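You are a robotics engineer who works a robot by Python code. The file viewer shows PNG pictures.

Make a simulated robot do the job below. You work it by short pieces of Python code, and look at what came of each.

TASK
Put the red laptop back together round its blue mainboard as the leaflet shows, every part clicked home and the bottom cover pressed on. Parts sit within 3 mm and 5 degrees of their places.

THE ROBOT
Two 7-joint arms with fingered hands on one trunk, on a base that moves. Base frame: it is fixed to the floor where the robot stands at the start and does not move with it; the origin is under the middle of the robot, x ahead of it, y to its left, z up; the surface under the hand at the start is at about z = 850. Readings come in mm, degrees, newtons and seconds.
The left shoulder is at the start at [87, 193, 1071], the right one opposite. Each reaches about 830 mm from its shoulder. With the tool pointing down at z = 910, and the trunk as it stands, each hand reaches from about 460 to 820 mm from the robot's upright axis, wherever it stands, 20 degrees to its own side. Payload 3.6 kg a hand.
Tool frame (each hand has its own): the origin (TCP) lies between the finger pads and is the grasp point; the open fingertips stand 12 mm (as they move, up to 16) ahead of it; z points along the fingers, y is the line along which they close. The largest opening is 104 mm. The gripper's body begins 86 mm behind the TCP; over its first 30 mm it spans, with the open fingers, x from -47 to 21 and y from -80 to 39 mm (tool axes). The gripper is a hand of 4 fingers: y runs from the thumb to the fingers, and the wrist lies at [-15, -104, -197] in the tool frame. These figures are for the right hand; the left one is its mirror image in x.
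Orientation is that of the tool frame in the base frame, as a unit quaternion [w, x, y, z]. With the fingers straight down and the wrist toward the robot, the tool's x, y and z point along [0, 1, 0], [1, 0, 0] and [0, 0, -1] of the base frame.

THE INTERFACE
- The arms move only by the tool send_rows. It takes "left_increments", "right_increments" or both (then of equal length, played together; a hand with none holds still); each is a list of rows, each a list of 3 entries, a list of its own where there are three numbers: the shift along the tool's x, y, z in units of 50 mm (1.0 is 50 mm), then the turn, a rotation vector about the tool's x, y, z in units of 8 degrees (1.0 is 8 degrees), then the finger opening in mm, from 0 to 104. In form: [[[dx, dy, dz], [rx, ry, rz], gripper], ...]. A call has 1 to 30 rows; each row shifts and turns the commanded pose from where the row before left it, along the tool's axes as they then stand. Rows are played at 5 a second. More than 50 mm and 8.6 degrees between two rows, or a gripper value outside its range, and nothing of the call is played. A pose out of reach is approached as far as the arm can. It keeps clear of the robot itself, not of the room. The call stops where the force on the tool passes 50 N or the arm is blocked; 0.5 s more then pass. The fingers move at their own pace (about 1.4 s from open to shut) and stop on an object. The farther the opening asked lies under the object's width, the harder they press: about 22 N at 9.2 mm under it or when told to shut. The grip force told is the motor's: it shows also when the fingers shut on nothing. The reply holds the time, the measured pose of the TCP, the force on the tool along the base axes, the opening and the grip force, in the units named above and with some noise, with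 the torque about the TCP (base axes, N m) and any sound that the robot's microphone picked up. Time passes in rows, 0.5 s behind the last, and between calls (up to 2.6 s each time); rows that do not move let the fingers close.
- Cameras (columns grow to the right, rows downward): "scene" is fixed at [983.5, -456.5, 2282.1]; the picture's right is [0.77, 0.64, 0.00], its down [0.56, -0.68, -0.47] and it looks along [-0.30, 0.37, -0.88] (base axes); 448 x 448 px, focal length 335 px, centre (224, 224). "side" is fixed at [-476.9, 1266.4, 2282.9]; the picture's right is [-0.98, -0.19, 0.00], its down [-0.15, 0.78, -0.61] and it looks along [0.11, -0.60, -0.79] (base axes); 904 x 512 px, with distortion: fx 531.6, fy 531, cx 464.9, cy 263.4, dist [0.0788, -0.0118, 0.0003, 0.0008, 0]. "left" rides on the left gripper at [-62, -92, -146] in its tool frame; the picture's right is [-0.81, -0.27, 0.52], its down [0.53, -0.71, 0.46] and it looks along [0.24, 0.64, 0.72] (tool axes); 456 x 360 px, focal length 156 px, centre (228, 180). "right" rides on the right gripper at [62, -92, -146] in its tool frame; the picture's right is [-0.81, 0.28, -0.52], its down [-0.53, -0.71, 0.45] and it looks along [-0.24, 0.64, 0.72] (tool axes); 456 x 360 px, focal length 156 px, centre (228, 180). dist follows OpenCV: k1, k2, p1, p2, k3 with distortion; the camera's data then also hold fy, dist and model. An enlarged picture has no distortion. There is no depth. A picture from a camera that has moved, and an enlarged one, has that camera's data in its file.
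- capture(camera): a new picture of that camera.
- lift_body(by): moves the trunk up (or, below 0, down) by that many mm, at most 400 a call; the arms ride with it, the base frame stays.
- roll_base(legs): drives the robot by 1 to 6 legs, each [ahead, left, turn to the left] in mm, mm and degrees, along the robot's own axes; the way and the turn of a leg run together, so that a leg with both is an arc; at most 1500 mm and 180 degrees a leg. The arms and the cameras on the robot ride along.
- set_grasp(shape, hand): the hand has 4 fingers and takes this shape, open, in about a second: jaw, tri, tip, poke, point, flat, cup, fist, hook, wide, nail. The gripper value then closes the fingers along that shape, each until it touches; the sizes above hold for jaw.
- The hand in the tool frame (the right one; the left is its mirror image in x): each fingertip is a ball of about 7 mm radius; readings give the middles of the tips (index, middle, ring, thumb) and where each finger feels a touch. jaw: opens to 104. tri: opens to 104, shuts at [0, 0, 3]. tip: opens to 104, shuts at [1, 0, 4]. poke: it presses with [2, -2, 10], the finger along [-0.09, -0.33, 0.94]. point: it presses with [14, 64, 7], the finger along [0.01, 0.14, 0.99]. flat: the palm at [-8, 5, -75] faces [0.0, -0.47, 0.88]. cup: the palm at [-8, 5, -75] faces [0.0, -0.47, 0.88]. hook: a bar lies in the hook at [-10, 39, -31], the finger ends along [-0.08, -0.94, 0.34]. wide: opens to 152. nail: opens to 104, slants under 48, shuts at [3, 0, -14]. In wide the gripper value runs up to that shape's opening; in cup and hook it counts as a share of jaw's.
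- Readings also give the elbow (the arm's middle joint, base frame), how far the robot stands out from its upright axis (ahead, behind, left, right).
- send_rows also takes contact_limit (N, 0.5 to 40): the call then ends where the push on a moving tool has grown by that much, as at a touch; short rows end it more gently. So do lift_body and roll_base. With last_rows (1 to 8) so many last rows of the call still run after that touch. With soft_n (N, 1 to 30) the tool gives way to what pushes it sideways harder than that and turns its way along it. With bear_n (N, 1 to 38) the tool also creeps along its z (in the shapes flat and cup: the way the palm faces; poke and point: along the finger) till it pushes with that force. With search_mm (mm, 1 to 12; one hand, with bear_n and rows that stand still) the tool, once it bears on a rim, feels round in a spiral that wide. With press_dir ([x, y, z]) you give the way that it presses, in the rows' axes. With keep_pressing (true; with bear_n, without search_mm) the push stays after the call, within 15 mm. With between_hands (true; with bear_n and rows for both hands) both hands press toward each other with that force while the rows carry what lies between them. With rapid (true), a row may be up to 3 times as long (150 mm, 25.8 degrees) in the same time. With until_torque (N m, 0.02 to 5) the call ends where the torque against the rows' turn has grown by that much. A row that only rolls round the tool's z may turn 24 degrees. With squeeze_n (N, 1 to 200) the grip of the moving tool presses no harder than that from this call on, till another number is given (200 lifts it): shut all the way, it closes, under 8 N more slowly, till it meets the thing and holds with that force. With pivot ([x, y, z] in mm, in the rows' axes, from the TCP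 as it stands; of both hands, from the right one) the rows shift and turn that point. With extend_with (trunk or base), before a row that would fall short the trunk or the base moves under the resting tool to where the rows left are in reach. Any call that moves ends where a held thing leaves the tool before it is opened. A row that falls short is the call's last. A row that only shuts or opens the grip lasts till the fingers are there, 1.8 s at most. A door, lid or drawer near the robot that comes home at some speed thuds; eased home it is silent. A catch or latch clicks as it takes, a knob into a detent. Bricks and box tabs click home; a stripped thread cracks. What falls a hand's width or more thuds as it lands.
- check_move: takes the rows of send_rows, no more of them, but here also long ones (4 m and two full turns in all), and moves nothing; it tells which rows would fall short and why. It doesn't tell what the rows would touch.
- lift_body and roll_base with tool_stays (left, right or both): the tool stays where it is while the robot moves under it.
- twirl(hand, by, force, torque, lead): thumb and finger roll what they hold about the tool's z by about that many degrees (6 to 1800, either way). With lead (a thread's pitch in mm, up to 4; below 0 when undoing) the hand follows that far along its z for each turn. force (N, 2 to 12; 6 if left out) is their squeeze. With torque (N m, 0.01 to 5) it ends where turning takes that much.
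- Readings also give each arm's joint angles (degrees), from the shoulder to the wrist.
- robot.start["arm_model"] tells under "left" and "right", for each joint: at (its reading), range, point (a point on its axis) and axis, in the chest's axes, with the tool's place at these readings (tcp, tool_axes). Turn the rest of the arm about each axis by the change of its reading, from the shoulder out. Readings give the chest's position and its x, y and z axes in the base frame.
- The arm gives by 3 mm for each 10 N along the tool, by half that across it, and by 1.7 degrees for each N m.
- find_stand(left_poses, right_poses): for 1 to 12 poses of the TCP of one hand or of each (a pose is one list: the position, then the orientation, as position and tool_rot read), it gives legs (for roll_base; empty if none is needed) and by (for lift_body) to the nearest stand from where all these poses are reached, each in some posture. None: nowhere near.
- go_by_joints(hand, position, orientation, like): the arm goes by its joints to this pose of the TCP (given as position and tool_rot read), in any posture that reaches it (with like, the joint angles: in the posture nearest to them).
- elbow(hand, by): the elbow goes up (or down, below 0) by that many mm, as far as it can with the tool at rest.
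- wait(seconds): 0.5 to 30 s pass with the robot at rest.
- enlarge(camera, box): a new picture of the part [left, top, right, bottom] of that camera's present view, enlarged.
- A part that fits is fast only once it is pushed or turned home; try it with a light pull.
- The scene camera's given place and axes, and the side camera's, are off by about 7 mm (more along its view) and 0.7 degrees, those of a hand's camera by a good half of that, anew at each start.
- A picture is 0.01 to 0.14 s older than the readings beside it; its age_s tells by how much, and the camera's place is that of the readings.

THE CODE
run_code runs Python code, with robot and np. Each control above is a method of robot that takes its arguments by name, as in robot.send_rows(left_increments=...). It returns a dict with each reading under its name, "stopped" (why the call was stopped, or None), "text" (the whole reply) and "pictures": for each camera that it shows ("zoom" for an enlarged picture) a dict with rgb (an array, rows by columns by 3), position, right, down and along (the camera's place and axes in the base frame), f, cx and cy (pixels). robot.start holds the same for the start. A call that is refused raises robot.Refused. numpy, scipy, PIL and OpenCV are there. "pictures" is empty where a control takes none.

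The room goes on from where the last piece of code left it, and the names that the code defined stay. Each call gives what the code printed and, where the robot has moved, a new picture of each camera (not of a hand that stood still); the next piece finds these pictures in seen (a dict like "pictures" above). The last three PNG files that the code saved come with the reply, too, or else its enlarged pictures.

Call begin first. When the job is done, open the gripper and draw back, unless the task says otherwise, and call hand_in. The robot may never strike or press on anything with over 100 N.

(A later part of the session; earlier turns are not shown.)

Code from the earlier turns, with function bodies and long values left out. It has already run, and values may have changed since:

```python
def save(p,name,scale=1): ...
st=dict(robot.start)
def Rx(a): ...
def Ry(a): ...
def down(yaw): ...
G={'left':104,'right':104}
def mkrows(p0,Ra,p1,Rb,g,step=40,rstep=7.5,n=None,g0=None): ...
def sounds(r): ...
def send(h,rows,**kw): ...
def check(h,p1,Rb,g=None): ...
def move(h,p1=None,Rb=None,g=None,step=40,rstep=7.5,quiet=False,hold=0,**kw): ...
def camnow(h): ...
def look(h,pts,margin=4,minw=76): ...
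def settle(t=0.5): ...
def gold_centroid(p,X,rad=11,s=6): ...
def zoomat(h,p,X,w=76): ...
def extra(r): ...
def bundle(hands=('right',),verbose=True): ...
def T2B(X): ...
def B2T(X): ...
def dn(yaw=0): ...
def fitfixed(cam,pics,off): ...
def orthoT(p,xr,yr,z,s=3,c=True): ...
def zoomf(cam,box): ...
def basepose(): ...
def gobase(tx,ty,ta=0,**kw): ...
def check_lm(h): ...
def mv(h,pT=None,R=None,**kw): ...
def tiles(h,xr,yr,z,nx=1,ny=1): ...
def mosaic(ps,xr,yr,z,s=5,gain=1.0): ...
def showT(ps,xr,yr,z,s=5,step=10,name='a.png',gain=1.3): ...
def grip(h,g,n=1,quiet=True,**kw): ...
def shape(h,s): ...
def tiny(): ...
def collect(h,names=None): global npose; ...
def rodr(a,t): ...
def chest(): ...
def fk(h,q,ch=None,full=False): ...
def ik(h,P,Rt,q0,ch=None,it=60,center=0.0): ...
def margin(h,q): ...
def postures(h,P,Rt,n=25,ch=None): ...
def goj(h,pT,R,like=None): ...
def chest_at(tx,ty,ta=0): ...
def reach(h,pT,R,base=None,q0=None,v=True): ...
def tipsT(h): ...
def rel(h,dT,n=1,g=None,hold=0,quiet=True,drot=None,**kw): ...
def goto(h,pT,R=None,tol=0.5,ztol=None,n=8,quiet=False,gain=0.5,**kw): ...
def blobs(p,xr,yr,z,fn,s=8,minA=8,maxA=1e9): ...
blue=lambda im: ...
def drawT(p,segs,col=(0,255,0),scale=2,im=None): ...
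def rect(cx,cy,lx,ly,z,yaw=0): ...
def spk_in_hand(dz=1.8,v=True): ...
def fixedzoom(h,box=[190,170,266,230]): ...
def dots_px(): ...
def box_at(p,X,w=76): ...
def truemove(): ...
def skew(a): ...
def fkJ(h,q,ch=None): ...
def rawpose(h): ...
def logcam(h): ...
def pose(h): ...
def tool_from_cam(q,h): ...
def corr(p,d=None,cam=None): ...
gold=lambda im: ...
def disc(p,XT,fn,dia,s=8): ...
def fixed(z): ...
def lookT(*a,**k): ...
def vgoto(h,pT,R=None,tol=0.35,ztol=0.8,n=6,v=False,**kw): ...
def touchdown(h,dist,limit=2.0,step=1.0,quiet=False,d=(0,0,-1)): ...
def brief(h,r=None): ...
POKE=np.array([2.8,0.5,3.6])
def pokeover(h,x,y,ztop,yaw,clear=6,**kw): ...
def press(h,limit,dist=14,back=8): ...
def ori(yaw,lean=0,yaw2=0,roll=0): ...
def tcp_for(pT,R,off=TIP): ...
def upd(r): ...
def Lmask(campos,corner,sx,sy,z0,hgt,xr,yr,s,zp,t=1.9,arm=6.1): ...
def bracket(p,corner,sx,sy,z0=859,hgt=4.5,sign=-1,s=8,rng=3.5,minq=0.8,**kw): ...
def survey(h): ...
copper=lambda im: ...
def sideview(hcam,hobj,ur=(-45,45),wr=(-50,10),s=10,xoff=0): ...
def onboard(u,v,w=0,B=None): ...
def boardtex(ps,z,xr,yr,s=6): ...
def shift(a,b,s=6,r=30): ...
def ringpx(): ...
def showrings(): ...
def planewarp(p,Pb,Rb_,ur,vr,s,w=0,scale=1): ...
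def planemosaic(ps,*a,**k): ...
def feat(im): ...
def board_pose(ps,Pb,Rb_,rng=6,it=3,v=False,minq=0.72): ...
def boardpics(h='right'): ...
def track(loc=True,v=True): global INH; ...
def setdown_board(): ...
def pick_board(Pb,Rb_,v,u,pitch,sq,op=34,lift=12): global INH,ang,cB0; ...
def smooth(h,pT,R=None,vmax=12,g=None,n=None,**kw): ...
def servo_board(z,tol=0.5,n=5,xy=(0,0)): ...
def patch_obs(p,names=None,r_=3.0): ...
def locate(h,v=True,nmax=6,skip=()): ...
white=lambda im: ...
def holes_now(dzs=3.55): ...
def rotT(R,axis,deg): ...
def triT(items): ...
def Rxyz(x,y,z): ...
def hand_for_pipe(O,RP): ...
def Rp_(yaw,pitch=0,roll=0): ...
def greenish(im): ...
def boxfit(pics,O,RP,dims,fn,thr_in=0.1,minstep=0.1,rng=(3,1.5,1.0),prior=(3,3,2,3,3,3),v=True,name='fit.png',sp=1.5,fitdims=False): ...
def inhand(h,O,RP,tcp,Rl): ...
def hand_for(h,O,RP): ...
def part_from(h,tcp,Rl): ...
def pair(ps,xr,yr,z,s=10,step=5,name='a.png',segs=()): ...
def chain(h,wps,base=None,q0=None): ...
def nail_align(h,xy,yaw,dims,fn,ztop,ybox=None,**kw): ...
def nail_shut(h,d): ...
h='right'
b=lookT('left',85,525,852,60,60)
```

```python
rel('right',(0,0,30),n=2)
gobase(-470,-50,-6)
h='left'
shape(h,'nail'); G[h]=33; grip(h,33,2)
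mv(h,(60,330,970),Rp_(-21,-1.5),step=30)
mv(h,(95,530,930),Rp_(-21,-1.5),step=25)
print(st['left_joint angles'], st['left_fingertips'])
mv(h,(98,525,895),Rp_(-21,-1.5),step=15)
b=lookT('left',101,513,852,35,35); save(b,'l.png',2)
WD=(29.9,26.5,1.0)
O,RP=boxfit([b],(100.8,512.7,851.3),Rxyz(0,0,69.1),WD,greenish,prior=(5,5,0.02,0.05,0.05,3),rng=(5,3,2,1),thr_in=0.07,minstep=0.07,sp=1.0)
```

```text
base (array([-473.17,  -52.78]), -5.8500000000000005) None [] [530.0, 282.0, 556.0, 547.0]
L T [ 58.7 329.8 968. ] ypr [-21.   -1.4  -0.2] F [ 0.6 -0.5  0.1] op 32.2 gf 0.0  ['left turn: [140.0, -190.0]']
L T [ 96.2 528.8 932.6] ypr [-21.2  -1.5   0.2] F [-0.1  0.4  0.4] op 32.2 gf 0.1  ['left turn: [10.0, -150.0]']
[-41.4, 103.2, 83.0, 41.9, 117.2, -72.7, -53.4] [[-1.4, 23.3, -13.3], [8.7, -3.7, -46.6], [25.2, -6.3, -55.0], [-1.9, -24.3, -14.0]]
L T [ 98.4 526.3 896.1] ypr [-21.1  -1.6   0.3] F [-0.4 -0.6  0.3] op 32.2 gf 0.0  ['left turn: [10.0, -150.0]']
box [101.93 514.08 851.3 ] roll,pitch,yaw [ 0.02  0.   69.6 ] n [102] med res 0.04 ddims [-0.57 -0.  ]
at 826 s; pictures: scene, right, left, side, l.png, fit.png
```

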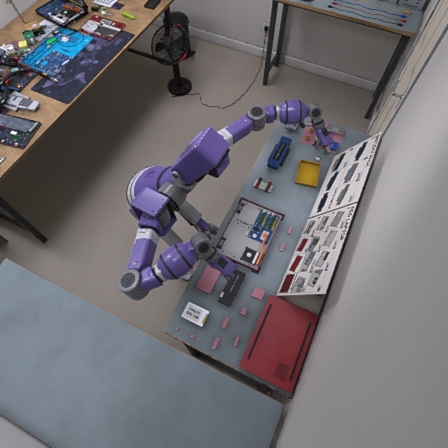

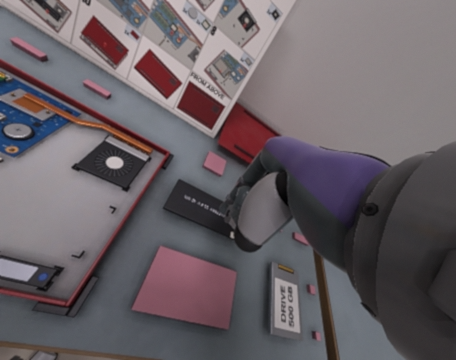

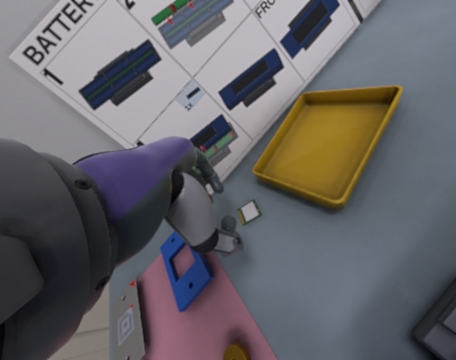

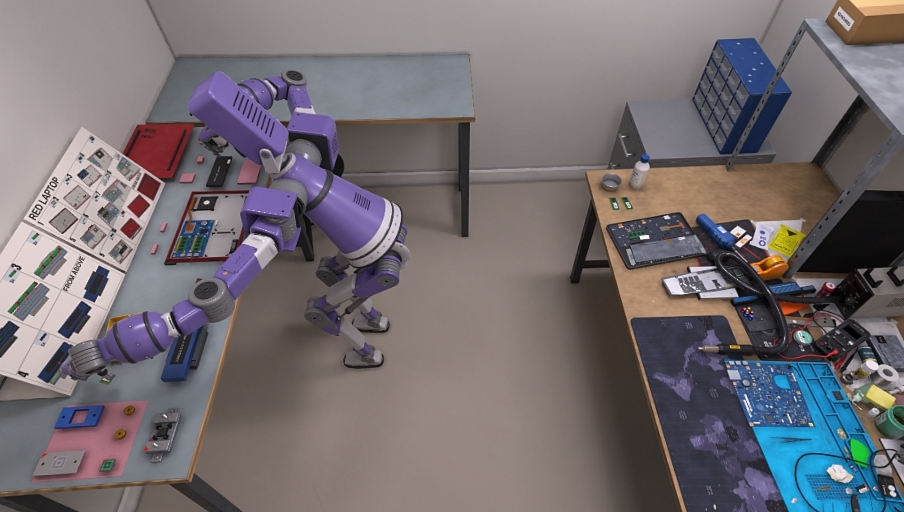

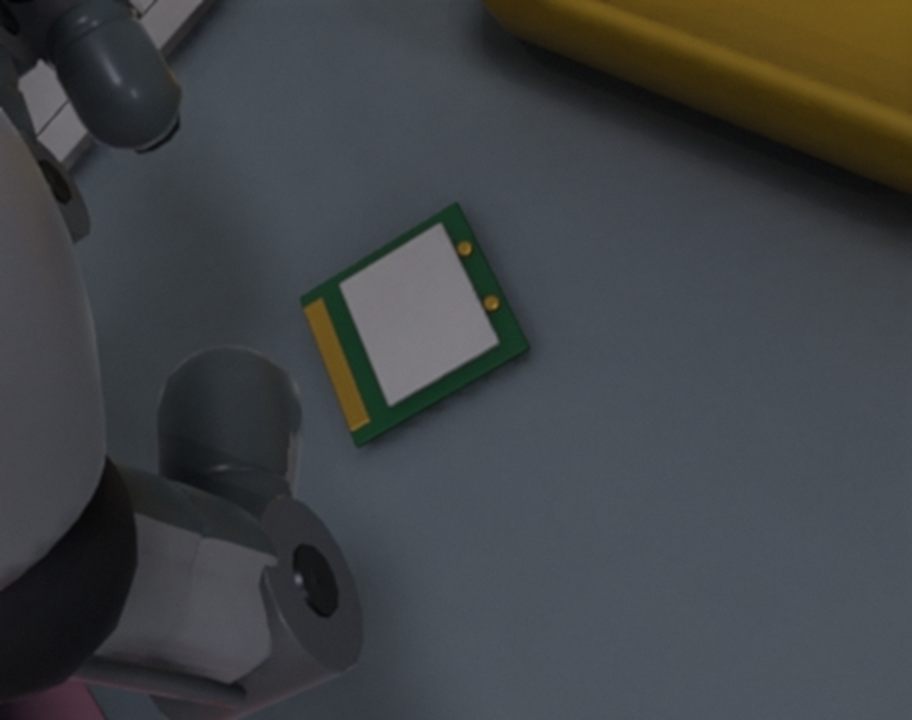

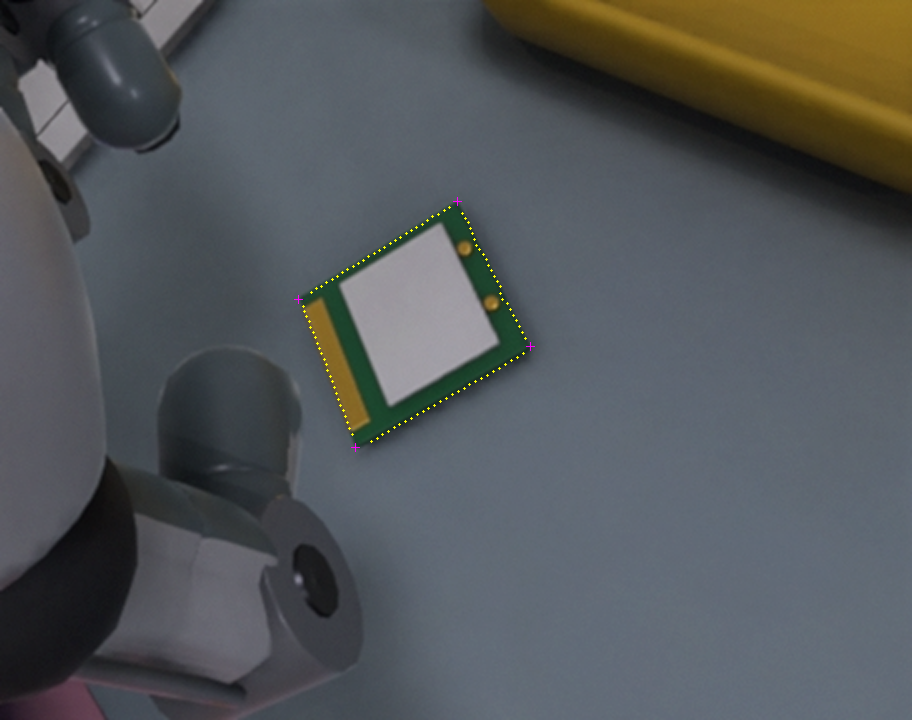

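```python
WD=(29.5,26.5,1.0)
d,O,RP=nail_align('left',(101.9,514.1),-20.4,WD,greenish,851.3,ybox=69.6,thr_in=0.07,minstep=0.07,sp=1.0)
if np.abs(d[:2]).max()<4:
    nail_shut('left',d)
    rel('left',(0,0,12),n=4,quiet=False); print(st.get('left_touch'))
    b=lookT('left',101,513,863,30,30); save(b,'l.png',2)
```

```text
L T [102.6 514.6 867.4] ypr [-20.2  -1.6  -0.4] F [-0.  -0.1  0.5] op 32.2 gf 0.0  ['left turn: [10.0, -150.0]']
it 2 L T [103.8 515.8 849.6] ypr [-20.5  -1.6  -0.3] F [-1.3  0.8  0.3] op 32.2 gf 0.1  ['left turn: [10.0, -150.0]']
 loc 0  rms None TCP [104.31 515.59 849.67] ypr [-20.55  -1.65  -0.22] est [103.8 515.8 849.6]
box [102.05 513.89 851.3 ] roll,pitch,yaw [ 0.    0.01 69.38] n [86] med res 0.06 ddims [-0. -0.]
corr [-0.63  0.15 -6.35]
L T [102.4 516.  843.5] ypr [-20.5  -1.6  -0.3] F [-1.   0.1  0.1] op 32.2 gf 0.1 STOP stopped in row 7 (left hand): the force on the tool changed by as much as was asked; the commanded p ['left turn: [10.0, -150.0]']
L T [102.2 516.1 843.7] ypr [-20.6  -1.7  -0.3] F [-0.8  0.9  2.8] op 20.5 gf 5.3  ['left turn: [10.0, -150.0]']
[[1.8, 12.0, -8.8], None, None, [0.3, -13.5, -8.6]]
L T [102.4 516.3 853.6] ypr [-20.6  -1.7  -0.3] F [0.2 0.9 0.1] op 20.1 gf 4.8  ['left turn: [10.0, -150.0]']
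[[1.6, 11.7, -8.8], None, None, [-0.2, -14.0, -7.2]]
at 835 s; pictures: scene, left, side, fit.png, l.png
```

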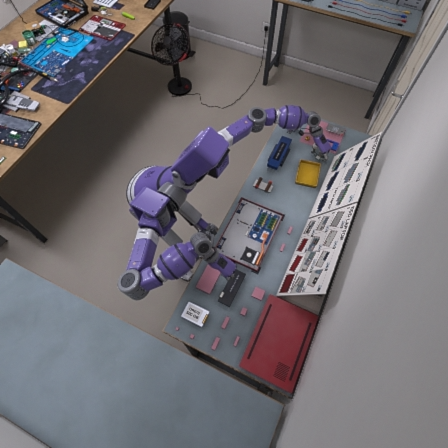

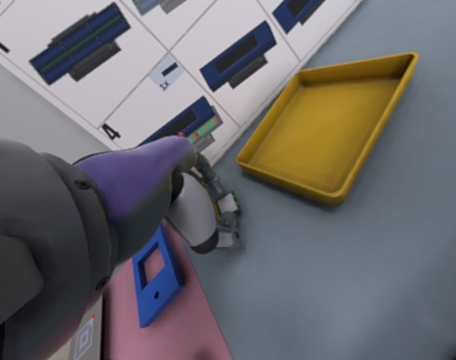

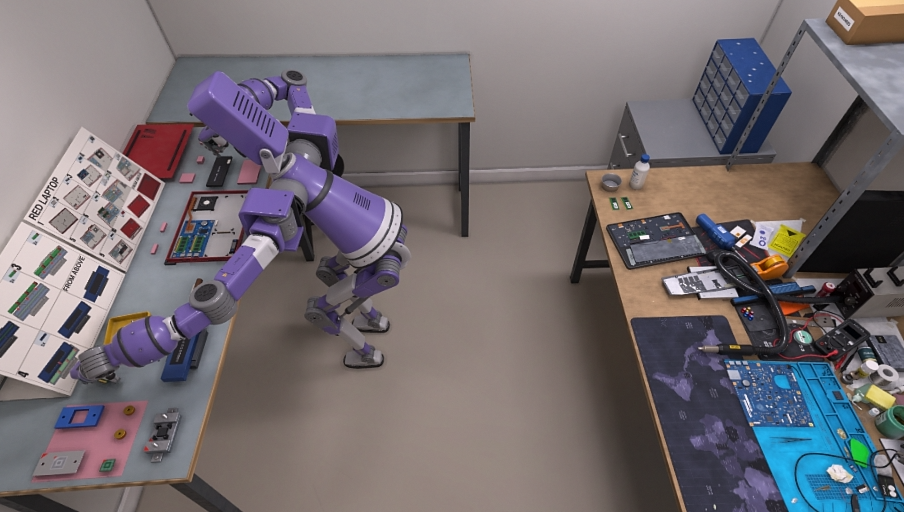

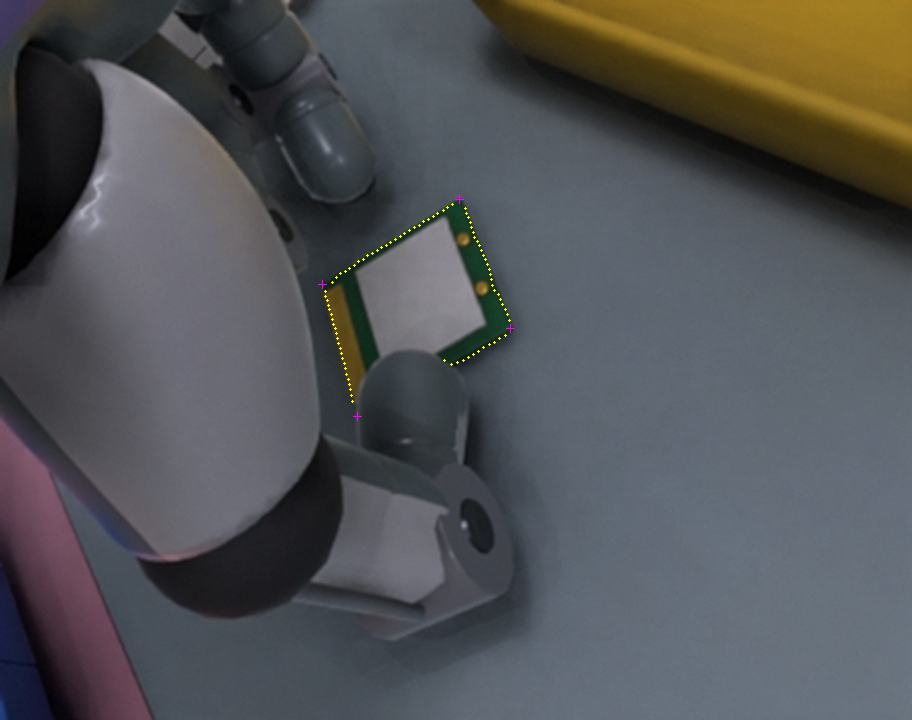

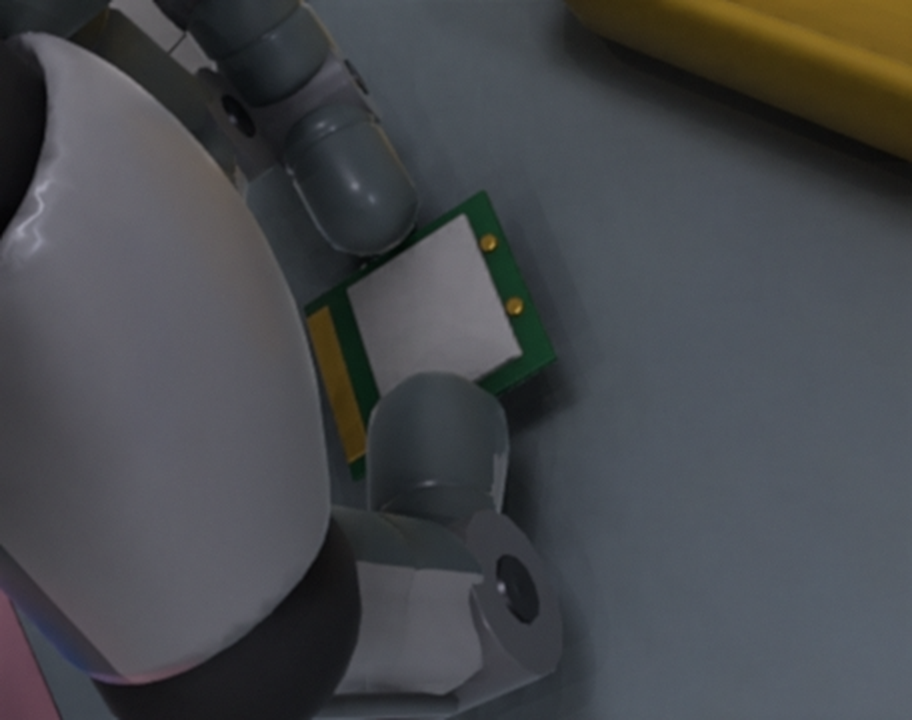

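```python
h='left'
smooth(h,(100,515,888),Rp_(-21,-1.5),vmax=4); print(st.get('left_touch'))
smooth(h,(85,380,888),Rp_(-35,-1.5),vmax=7); print(st.get('left_touch'))
smooth(h,(60,250,882),Rp_(-50,-1.5),vmax=7); print(st.get('left_touch'))
smooth(h,(20,110,879),Rp_(-70,-1.5),vmax=7); print(st.get('left_touch'))
smooth(h,(-24.5,-31,877),Rp_(-90,-1.5),vmax=7); print(st.get('left_touch'))
if st.get('left_touch'):
    mv(h,(-24.5,-31,868),Rp_(-90,-1.5),step=2,contact_limit=2)
    mv('right',(30,-230,945),dn(60),step=20,rstep=6)
    tcp,Rl=locate('left'); locate('right')
    a=lookT('right',-27,-30,872,25,25); b=lookT('left',-27,-30,872,25,25)
    O,RP=boxfit([a,b],tcp+[-2.3,0.7,7.6],np.eye(3),WD,greenish,rng=(3,2,1,0.7),thr_in=0.07,minstep=0.07,sp=1.0)
```

```text
L T [100.4 514.5 888.3] ypr [-21.1  -1.3   0.1] F [-0.1  0.8 -0.6] op 19.7 gf 5.5  ['left turn: [10.0, -150.0]']
[[2.2, 12.0, -8.3], None, None, [0.5, -14.1, -6.6]]
L T [ 85.3 379.3 887.7] ypr [-34.9  -1.6   0.3] F [-0.  -0.1 -0.3] op 19.7 gf 5.4  ['left turn: [70.0, -210.0]']
[[2.2, 12.1, -6.8], None, None, [-0.5, -13.3, -7.7]]
L T [ 59.9 251.6 882.6] ypr [-50.   -1.7  -0.1] F [-0.2 -0.5  0. ] op 19.9 gf 5.5  ['left turn: [150.0, -180.0]']
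[[2.0, 12.1, -7.3], None, None, [0.4, -14.4, -6.9]]
L T [ 20.  110.1 879.1] ypr [-69.8  -1.5   0. ] F [-0.2 -0.3 -0.6] op 19.9 gf 4.8  ['left turn: [160.0, -170.0]']
[[2.2, 13.4, -6.9], None, None, [-0.3, -13.8, -6.6]]
L T [-23.2 -31.8 877.5] ypr [-90.   -1.5  -0.1] F [ 0.5 -0.9 -0.4] op 19.8 gf 4.9  ['left turn: [60.0, -100.0]']
[[2.0, 12.3, -6.8], None, None, [1.1, -13.7, -6.8]]
L T [-23.9 -31.3 866.8] ypr [-89.9  -1.5  -0. ] F [ 0.2 -0.4  0.5] op 19.8 gf 4.8  ['left turn: [60.0, -100.0]']
R T [  30.2 -229.5  946.1] ypr [60.1  0.1  0.1] F [-0.4 -0.3 -0.9] op 0.2 gf 0.0  ['right turn: [200.0, -150.0]']
 loc 3 drfr bafl drfl drnr banl S2 rms 0.66 TCP [-24.63 -31.01 867.26] ypr [-89.95  -1.56   0.08] est [-24.  -31.1 866.9]
 loc 0 bafr HUB banr S4 S3 bafl rms 0.74 TCP [  30.2  -229.    945.01] ypr [60.17  0.1   0.1 ] est [  30.2 -229.5  946.1]
box [-26.83 -29.66 874.85] roll,pitch,yaw [-1.33 -0.86  0.21] n [33, 84] med res 0.09 ddims [-0. -0.]
at 867 s; pictures: scene, right, left, side, fit.png
```

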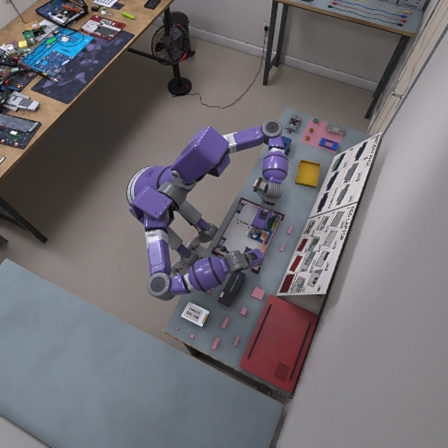

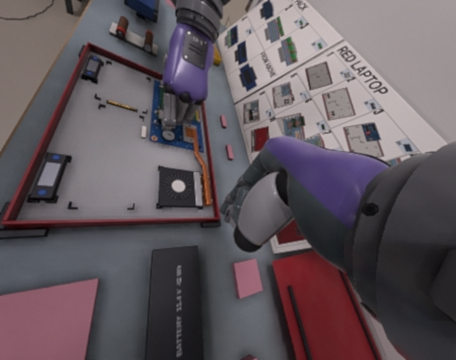

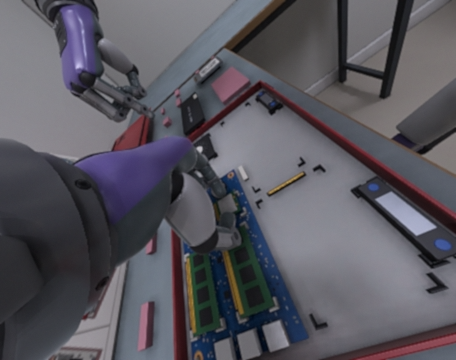

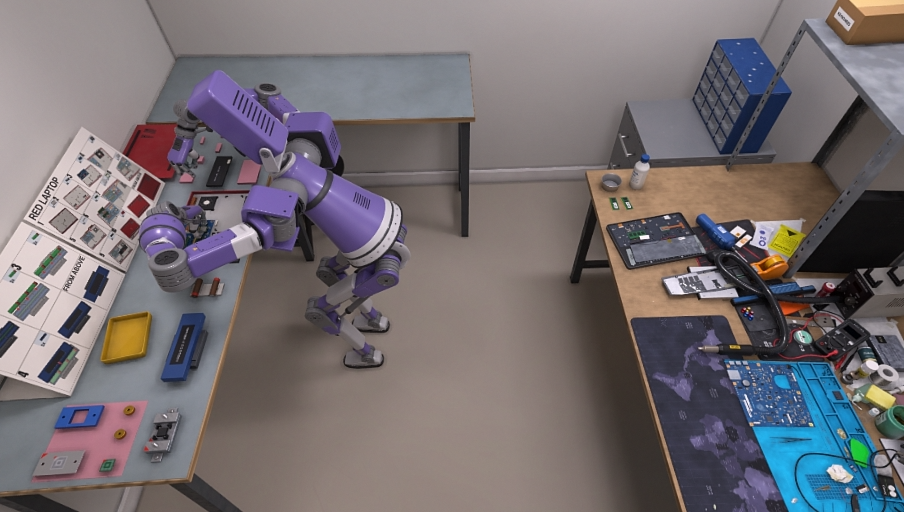

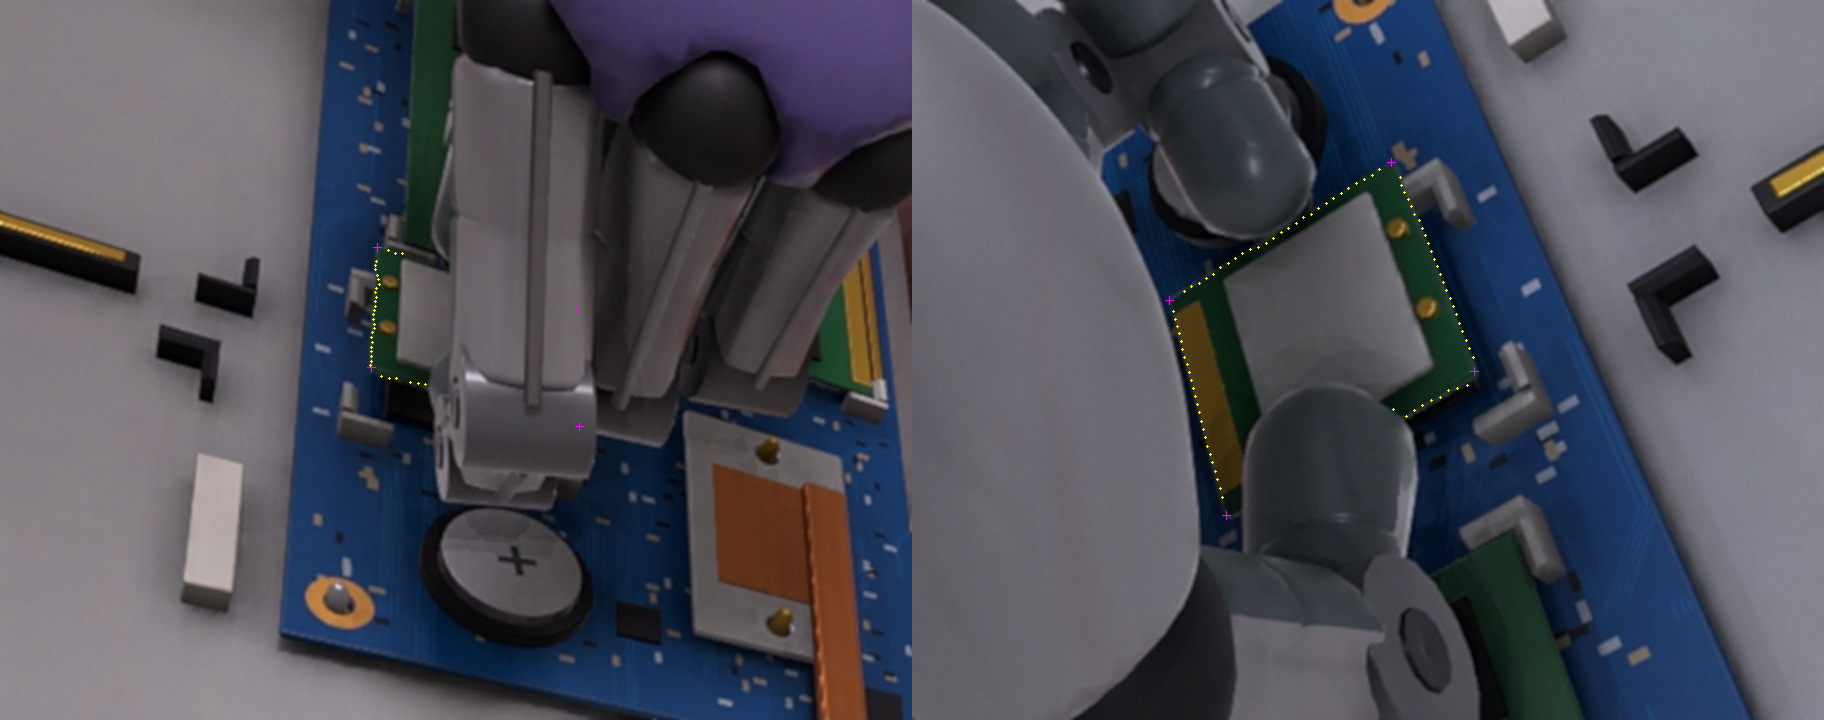

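```python
h='left'
inhand(h,O,RP,tcp,Rl)
Ot=np.array([-27.05,-30.4,870.2]); tp,Rt=hand_for(h,Ot,Rxyz(-0.5,0,0)); print(tp)
vgoto(h,tp,Rt,tol=0.3,contact_limit=2)
tcp,Rl=locate('left'); locate('right')
a=lookT('right',-27,-30,869,25,25); b=lookT('left',-27,-30,869,25,25)
O,RP=part_from(h,tcp,Rl); print(O)
O,RP=boxfit([a,b],O,RP,WD,greenish,rng=(1.2,0.8),thr_in=0.07,minstep=0.07,sp=1.0)
pair([a,b],(-50,-5),(-52,-8),867.4,s=14,segs=[(-27.05-16.1,-30.4-14.6,-27.05+16.1,-30.4+14.6)])
```

```text
[-24.97 -31.65 862.55]
 vgoto it 6 marks 8 TCP [-25.09 -31.21 862.47] err [ 0.12 -0.44  0.09] rot [0.05 0.   0.23] F [-0.4, -1.5, 0.5]
 loc 2 drfr bafl drfl drnr banl S2 rms 0.74 TCP [-25.08 -31.21 862.47] ypr [-90.38  -0.78  -0.78] est [-24.3 -31.  862.7]
 loc 0 bafr HUB banr S4 S3 bafl rms 0.76 TCP [  29.85 -229.2   944.98] ypr [60.04  0.14  0.06] est [  29.8 -229.9  946. ]
[-27.16 -29.94 870.12]
box [-27.78 -30.05 870.13] roll,pitch,yaw [-0.65  1.23  1.62] n [34, 79] med res 0.13 ddims [ 0. -0.]
at 871 s; pictures: scene, left, side, fit.png, a.png
```

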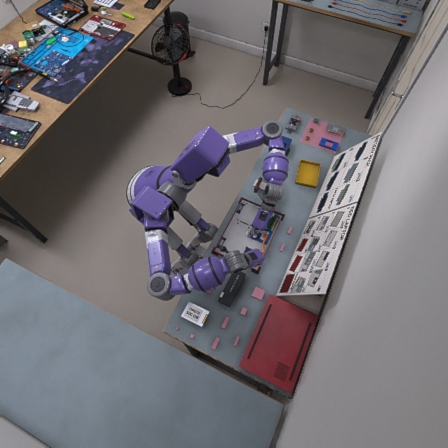

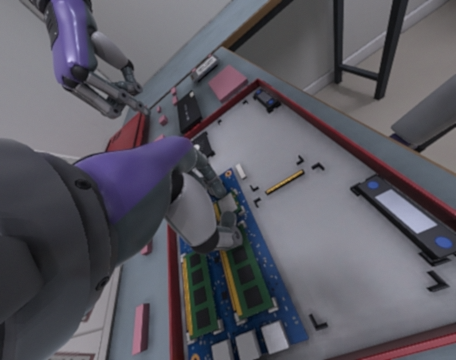

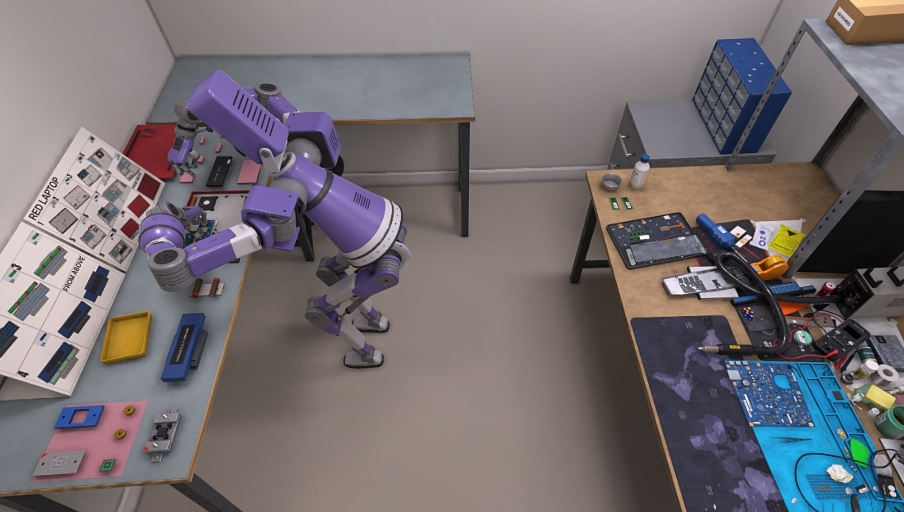

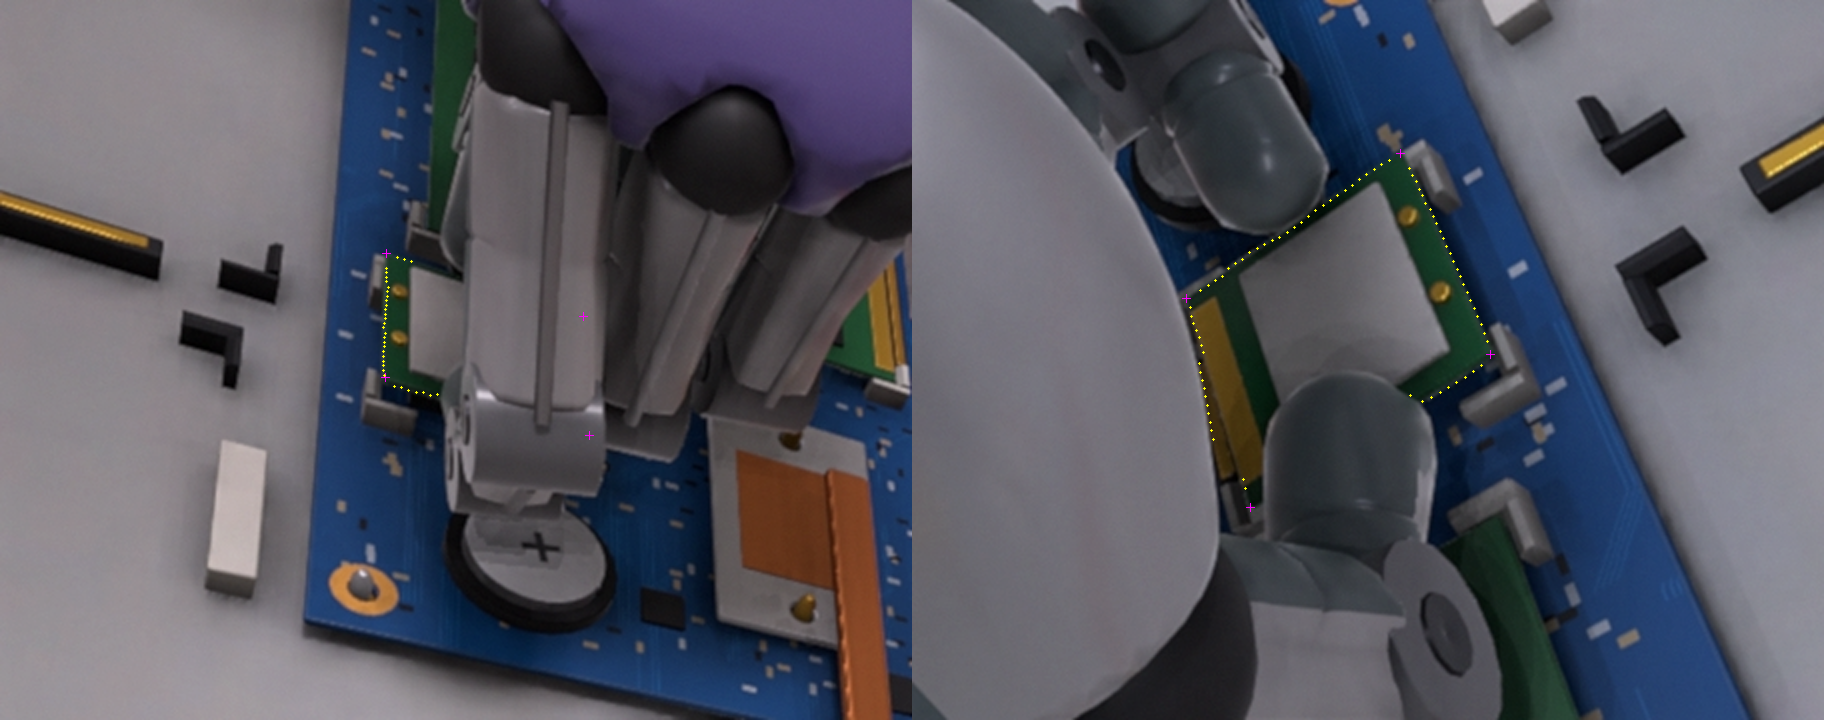

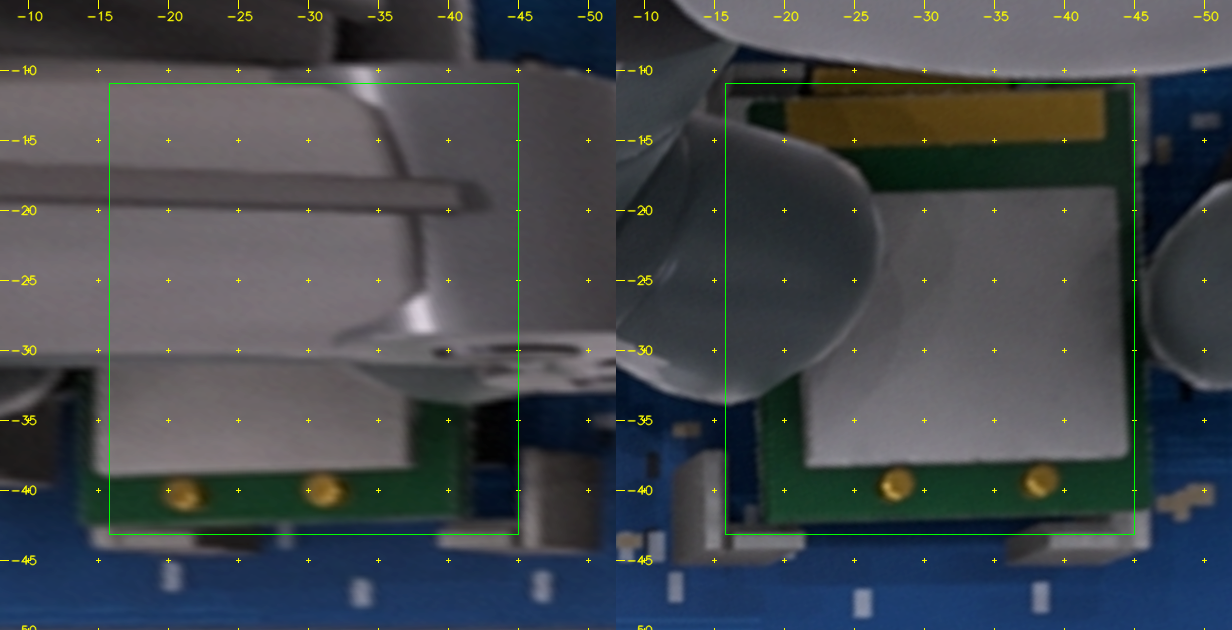

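```python
h='left'
inhand(h,O,RP,tcp,Rl)
Ot=np.array([-27.05,-30.35,869.3]); tp,Rt=hand_for(h,Ot,Rxyz(-0.5,0.8,0)); print(tp)
vgoto(h,tp,Rt,tol=0.3,contact_limit=2)
touchdown(h,3.5,limit=1.5,step=0.7)
tcp,Rl=locate('left'); locate('right')
a=lookT('right',-27,-30,868,25,25); b=lookT('left',-27,-30,868,25,25)
print(part_from(h,tcp,Rl)[0], st.get('left_touch'))
pair([a,b],(-50,-5),(-52,-8),867.2,s=14,segs=[(-27.05-16.1,-30.4-14.6,-27.05+16.1,-30.4+14.6)])
```

```text
[-24.33 -31.57 861.66]
 vgoto it 6 marks 8 TCP [-24.48 -32.03 861.22] err [0.15 0.47 0.44] rot [ 0.04 -0.05 -0.08] F [0.3, -0.5, -0.4]
L T [-24.1 -31.3 859.8] ypr [-91.9  -0.5  -0.4] F [ 0.  -0.4  0.8] op 19.8 gf 5.2 STOP stopped in row 5 (left hand): the force on the tool changed by as much as was asked; the commanded p ['left turn: [60.0, -100.0]']
 loc 2 drfr bafl drfl drnr banl S2 rms 0.67 TCP [-24.13 -31.15 859.8 ] ypr [-91.9   -0.65  -0.34] est [-24.1 -31.3 859.8]
 loc 0 bafr HUB banr S4 S3 bafl rms 0.74 TCP [  29.77 -229.19  945.01] ypr [60.04  0.14  0.06] est [  29.7 -229.9  946.1]
[-26.86 -29.93 867.44] [[1.1, 13.5, -5.5], None, None, [-0.3, -14.8, -7.5]]
at 876 s; pictures: scene, side, a.png
```

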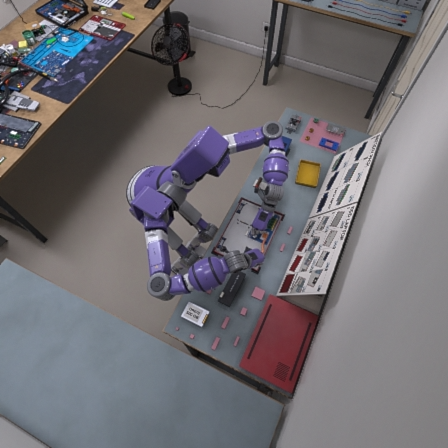

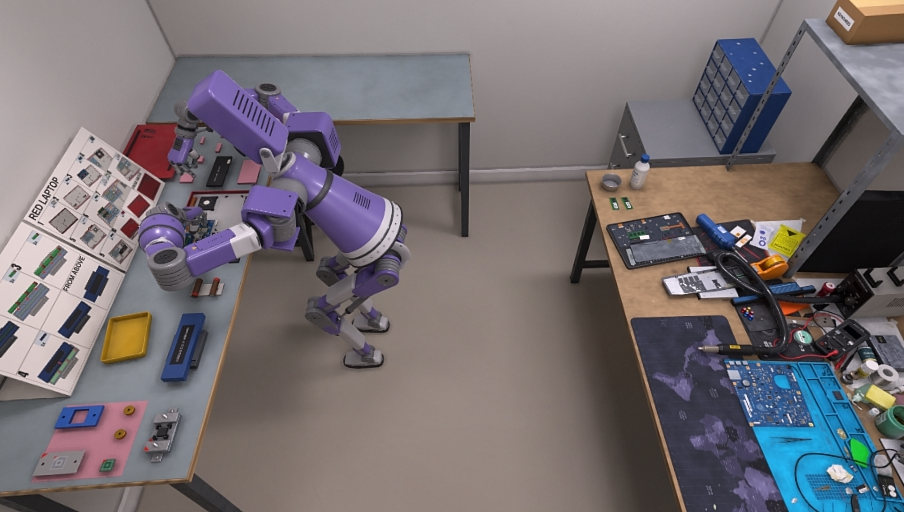

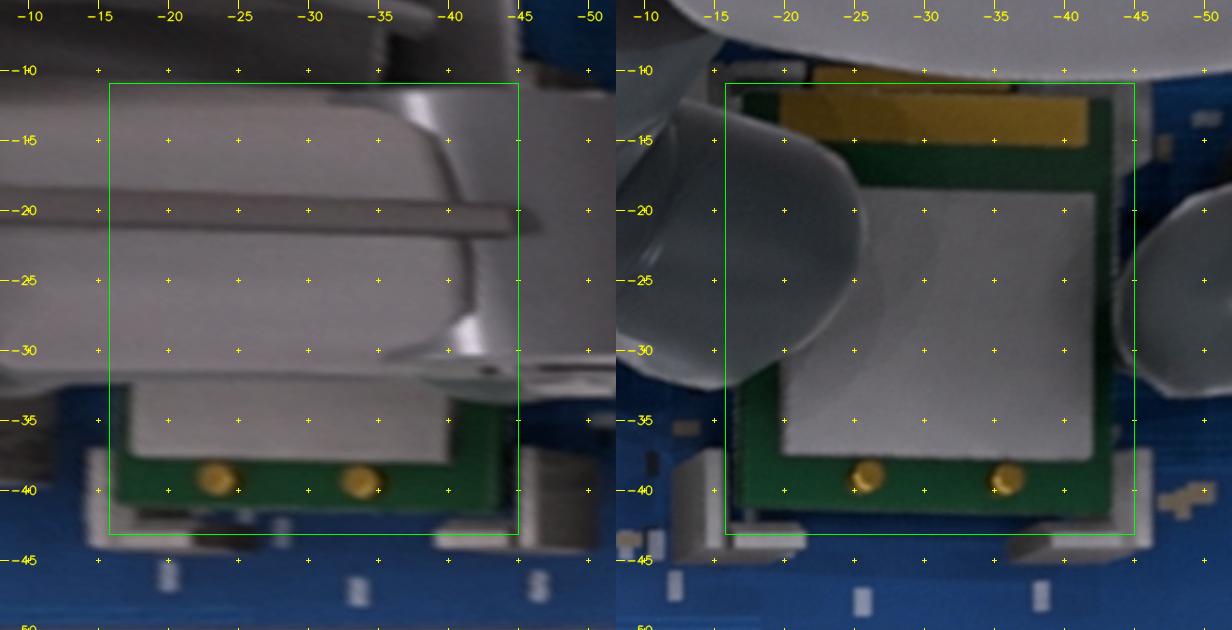

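```python
h='left'
rel(h,(-0.6,-0.3,-0.7),n=2,contact_limit=3,quiet=False)
r=send(h,[[[0,0,0],[0,0,0],25]]*2); G[h]=25; brief(h,r)
rel(h,(0,0,20),n=5)
mv(h,(-10,30,935),dn(-65),step=15)
shape(h,'poke'); G[h]=0; grip(h,0,2)
locate('left'); locate('right')
a=lookT('right',-27,-30,868,25,25); b=lookT('left',-27,-30,868,25,25)
pair([a,b],(-50,-5),(-52,-8),866.8,s=14,segs=[(-27.05-16.1,-30.4-14.6,-27.05+16.1,-30.4+14.6)])
```

```text
L T [-24.9 -31.4 859.5] ypr [-91.9  -0.6  -0.4] F [1.3 0.6 2. ] op 19.8 gf 5.1  ['left turn: [60.0, -100.0]']
L T [-25.  -31.9 859.7] ypr [-92.   -0.5  -0.5] F [-0.8 -1.9  1.1] op 25.4 gf 0.1  ['left turn: [60.0, -100.0]']
L T [-10.7  29.2 936.3] ypr [-65.   -0.2  -0.2] F [0.2 0.9 0. ] op 25.5 gf 0.0  ['left turn: [110.0, -110.0]']
 loc 10 drfl drnl drfr rms 0.42 TCP [-10.62  28.66 935.89] ypr [-65.07  -0.07  -0.26] est [-10.5  29.  935.8]
 loc 0 bafr HUB banr S4 S3 bafl rms 0.75 TCP [  29.85 -229.23  945.  ] ypr [60.04  0.13  0.06] est [  29.8 -229.9  946. ]
at 883 s; pictures: scene, left, side, a.png
```

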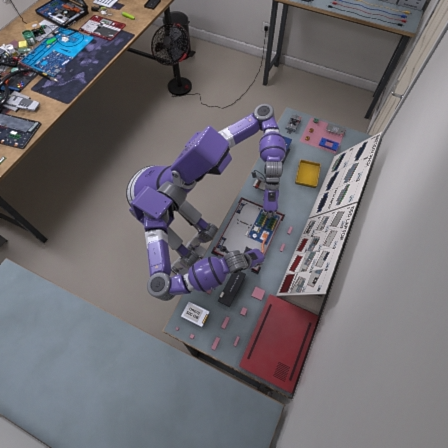

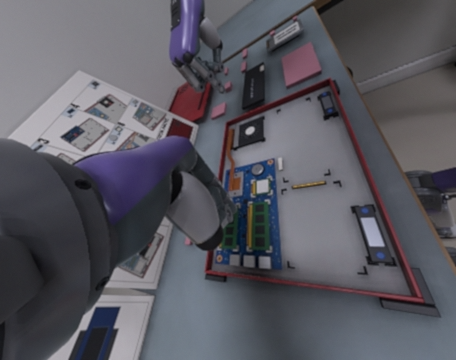

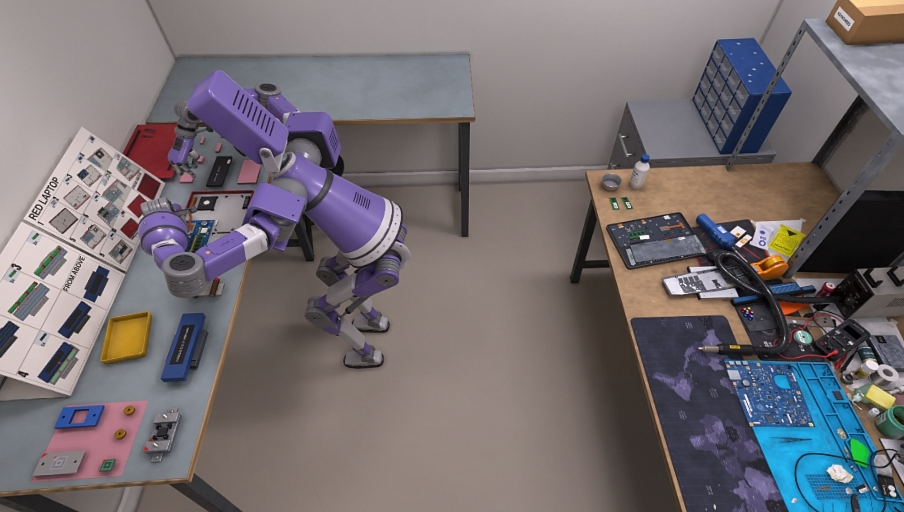

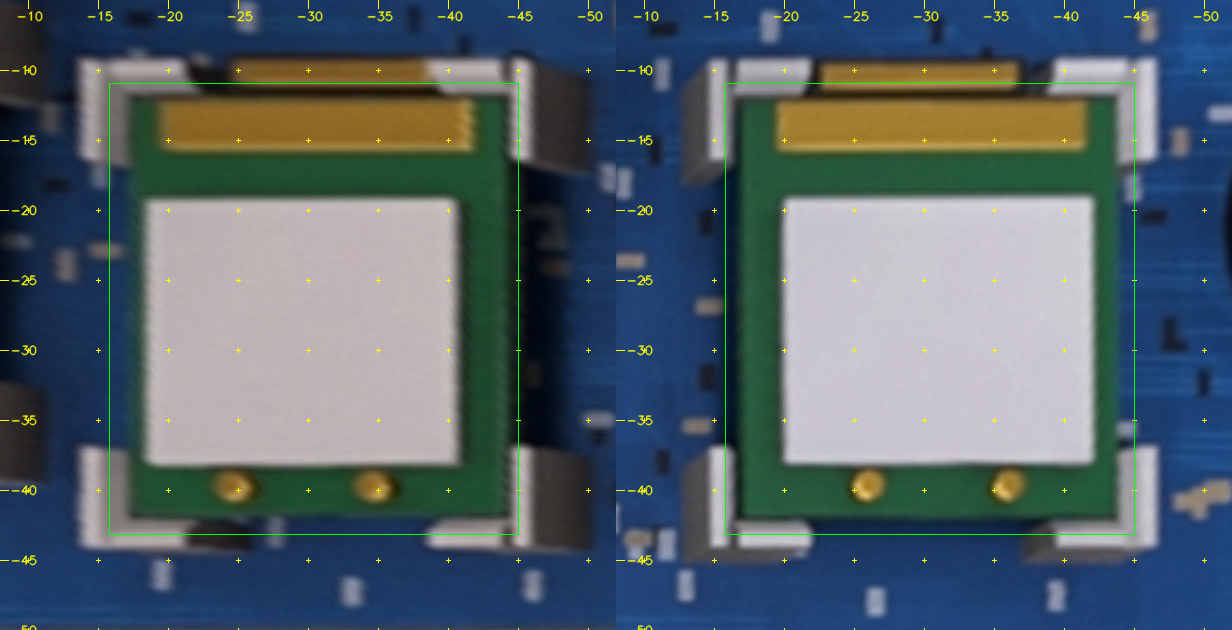

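```python
h='left'
print(POKE)
pokeover(h,-27.5,-30.4,868,-65)
print(tipsT(h))
press(h,12,12)
rel(h,(0,30,60),n=4)
a=lookT('right',-27,-30,868,25,25); save(a,'r.png',2)
```

```text
[2.8 0.5 3.6]
[[-27.79 -28.04 883.08]
 [-17.36 -22.51 931.43]
 [ -3.52 -11.29 939.51]
 [-30.65 -28.74 925.77]]
L T [-23.8 -29.7 879.7] ypr [-65.2  -0.4   0.3] F [-0.   0.7  2.1] op 0.0 gf 0.0 STOP stopped in row 17 (left hand): the force on the tool changed by as much as was asked; the commanded  ['left turn: [90.0, -70.0]', 'heard: snap']
at 892 s; pictures: scene, left, side, r.png
```

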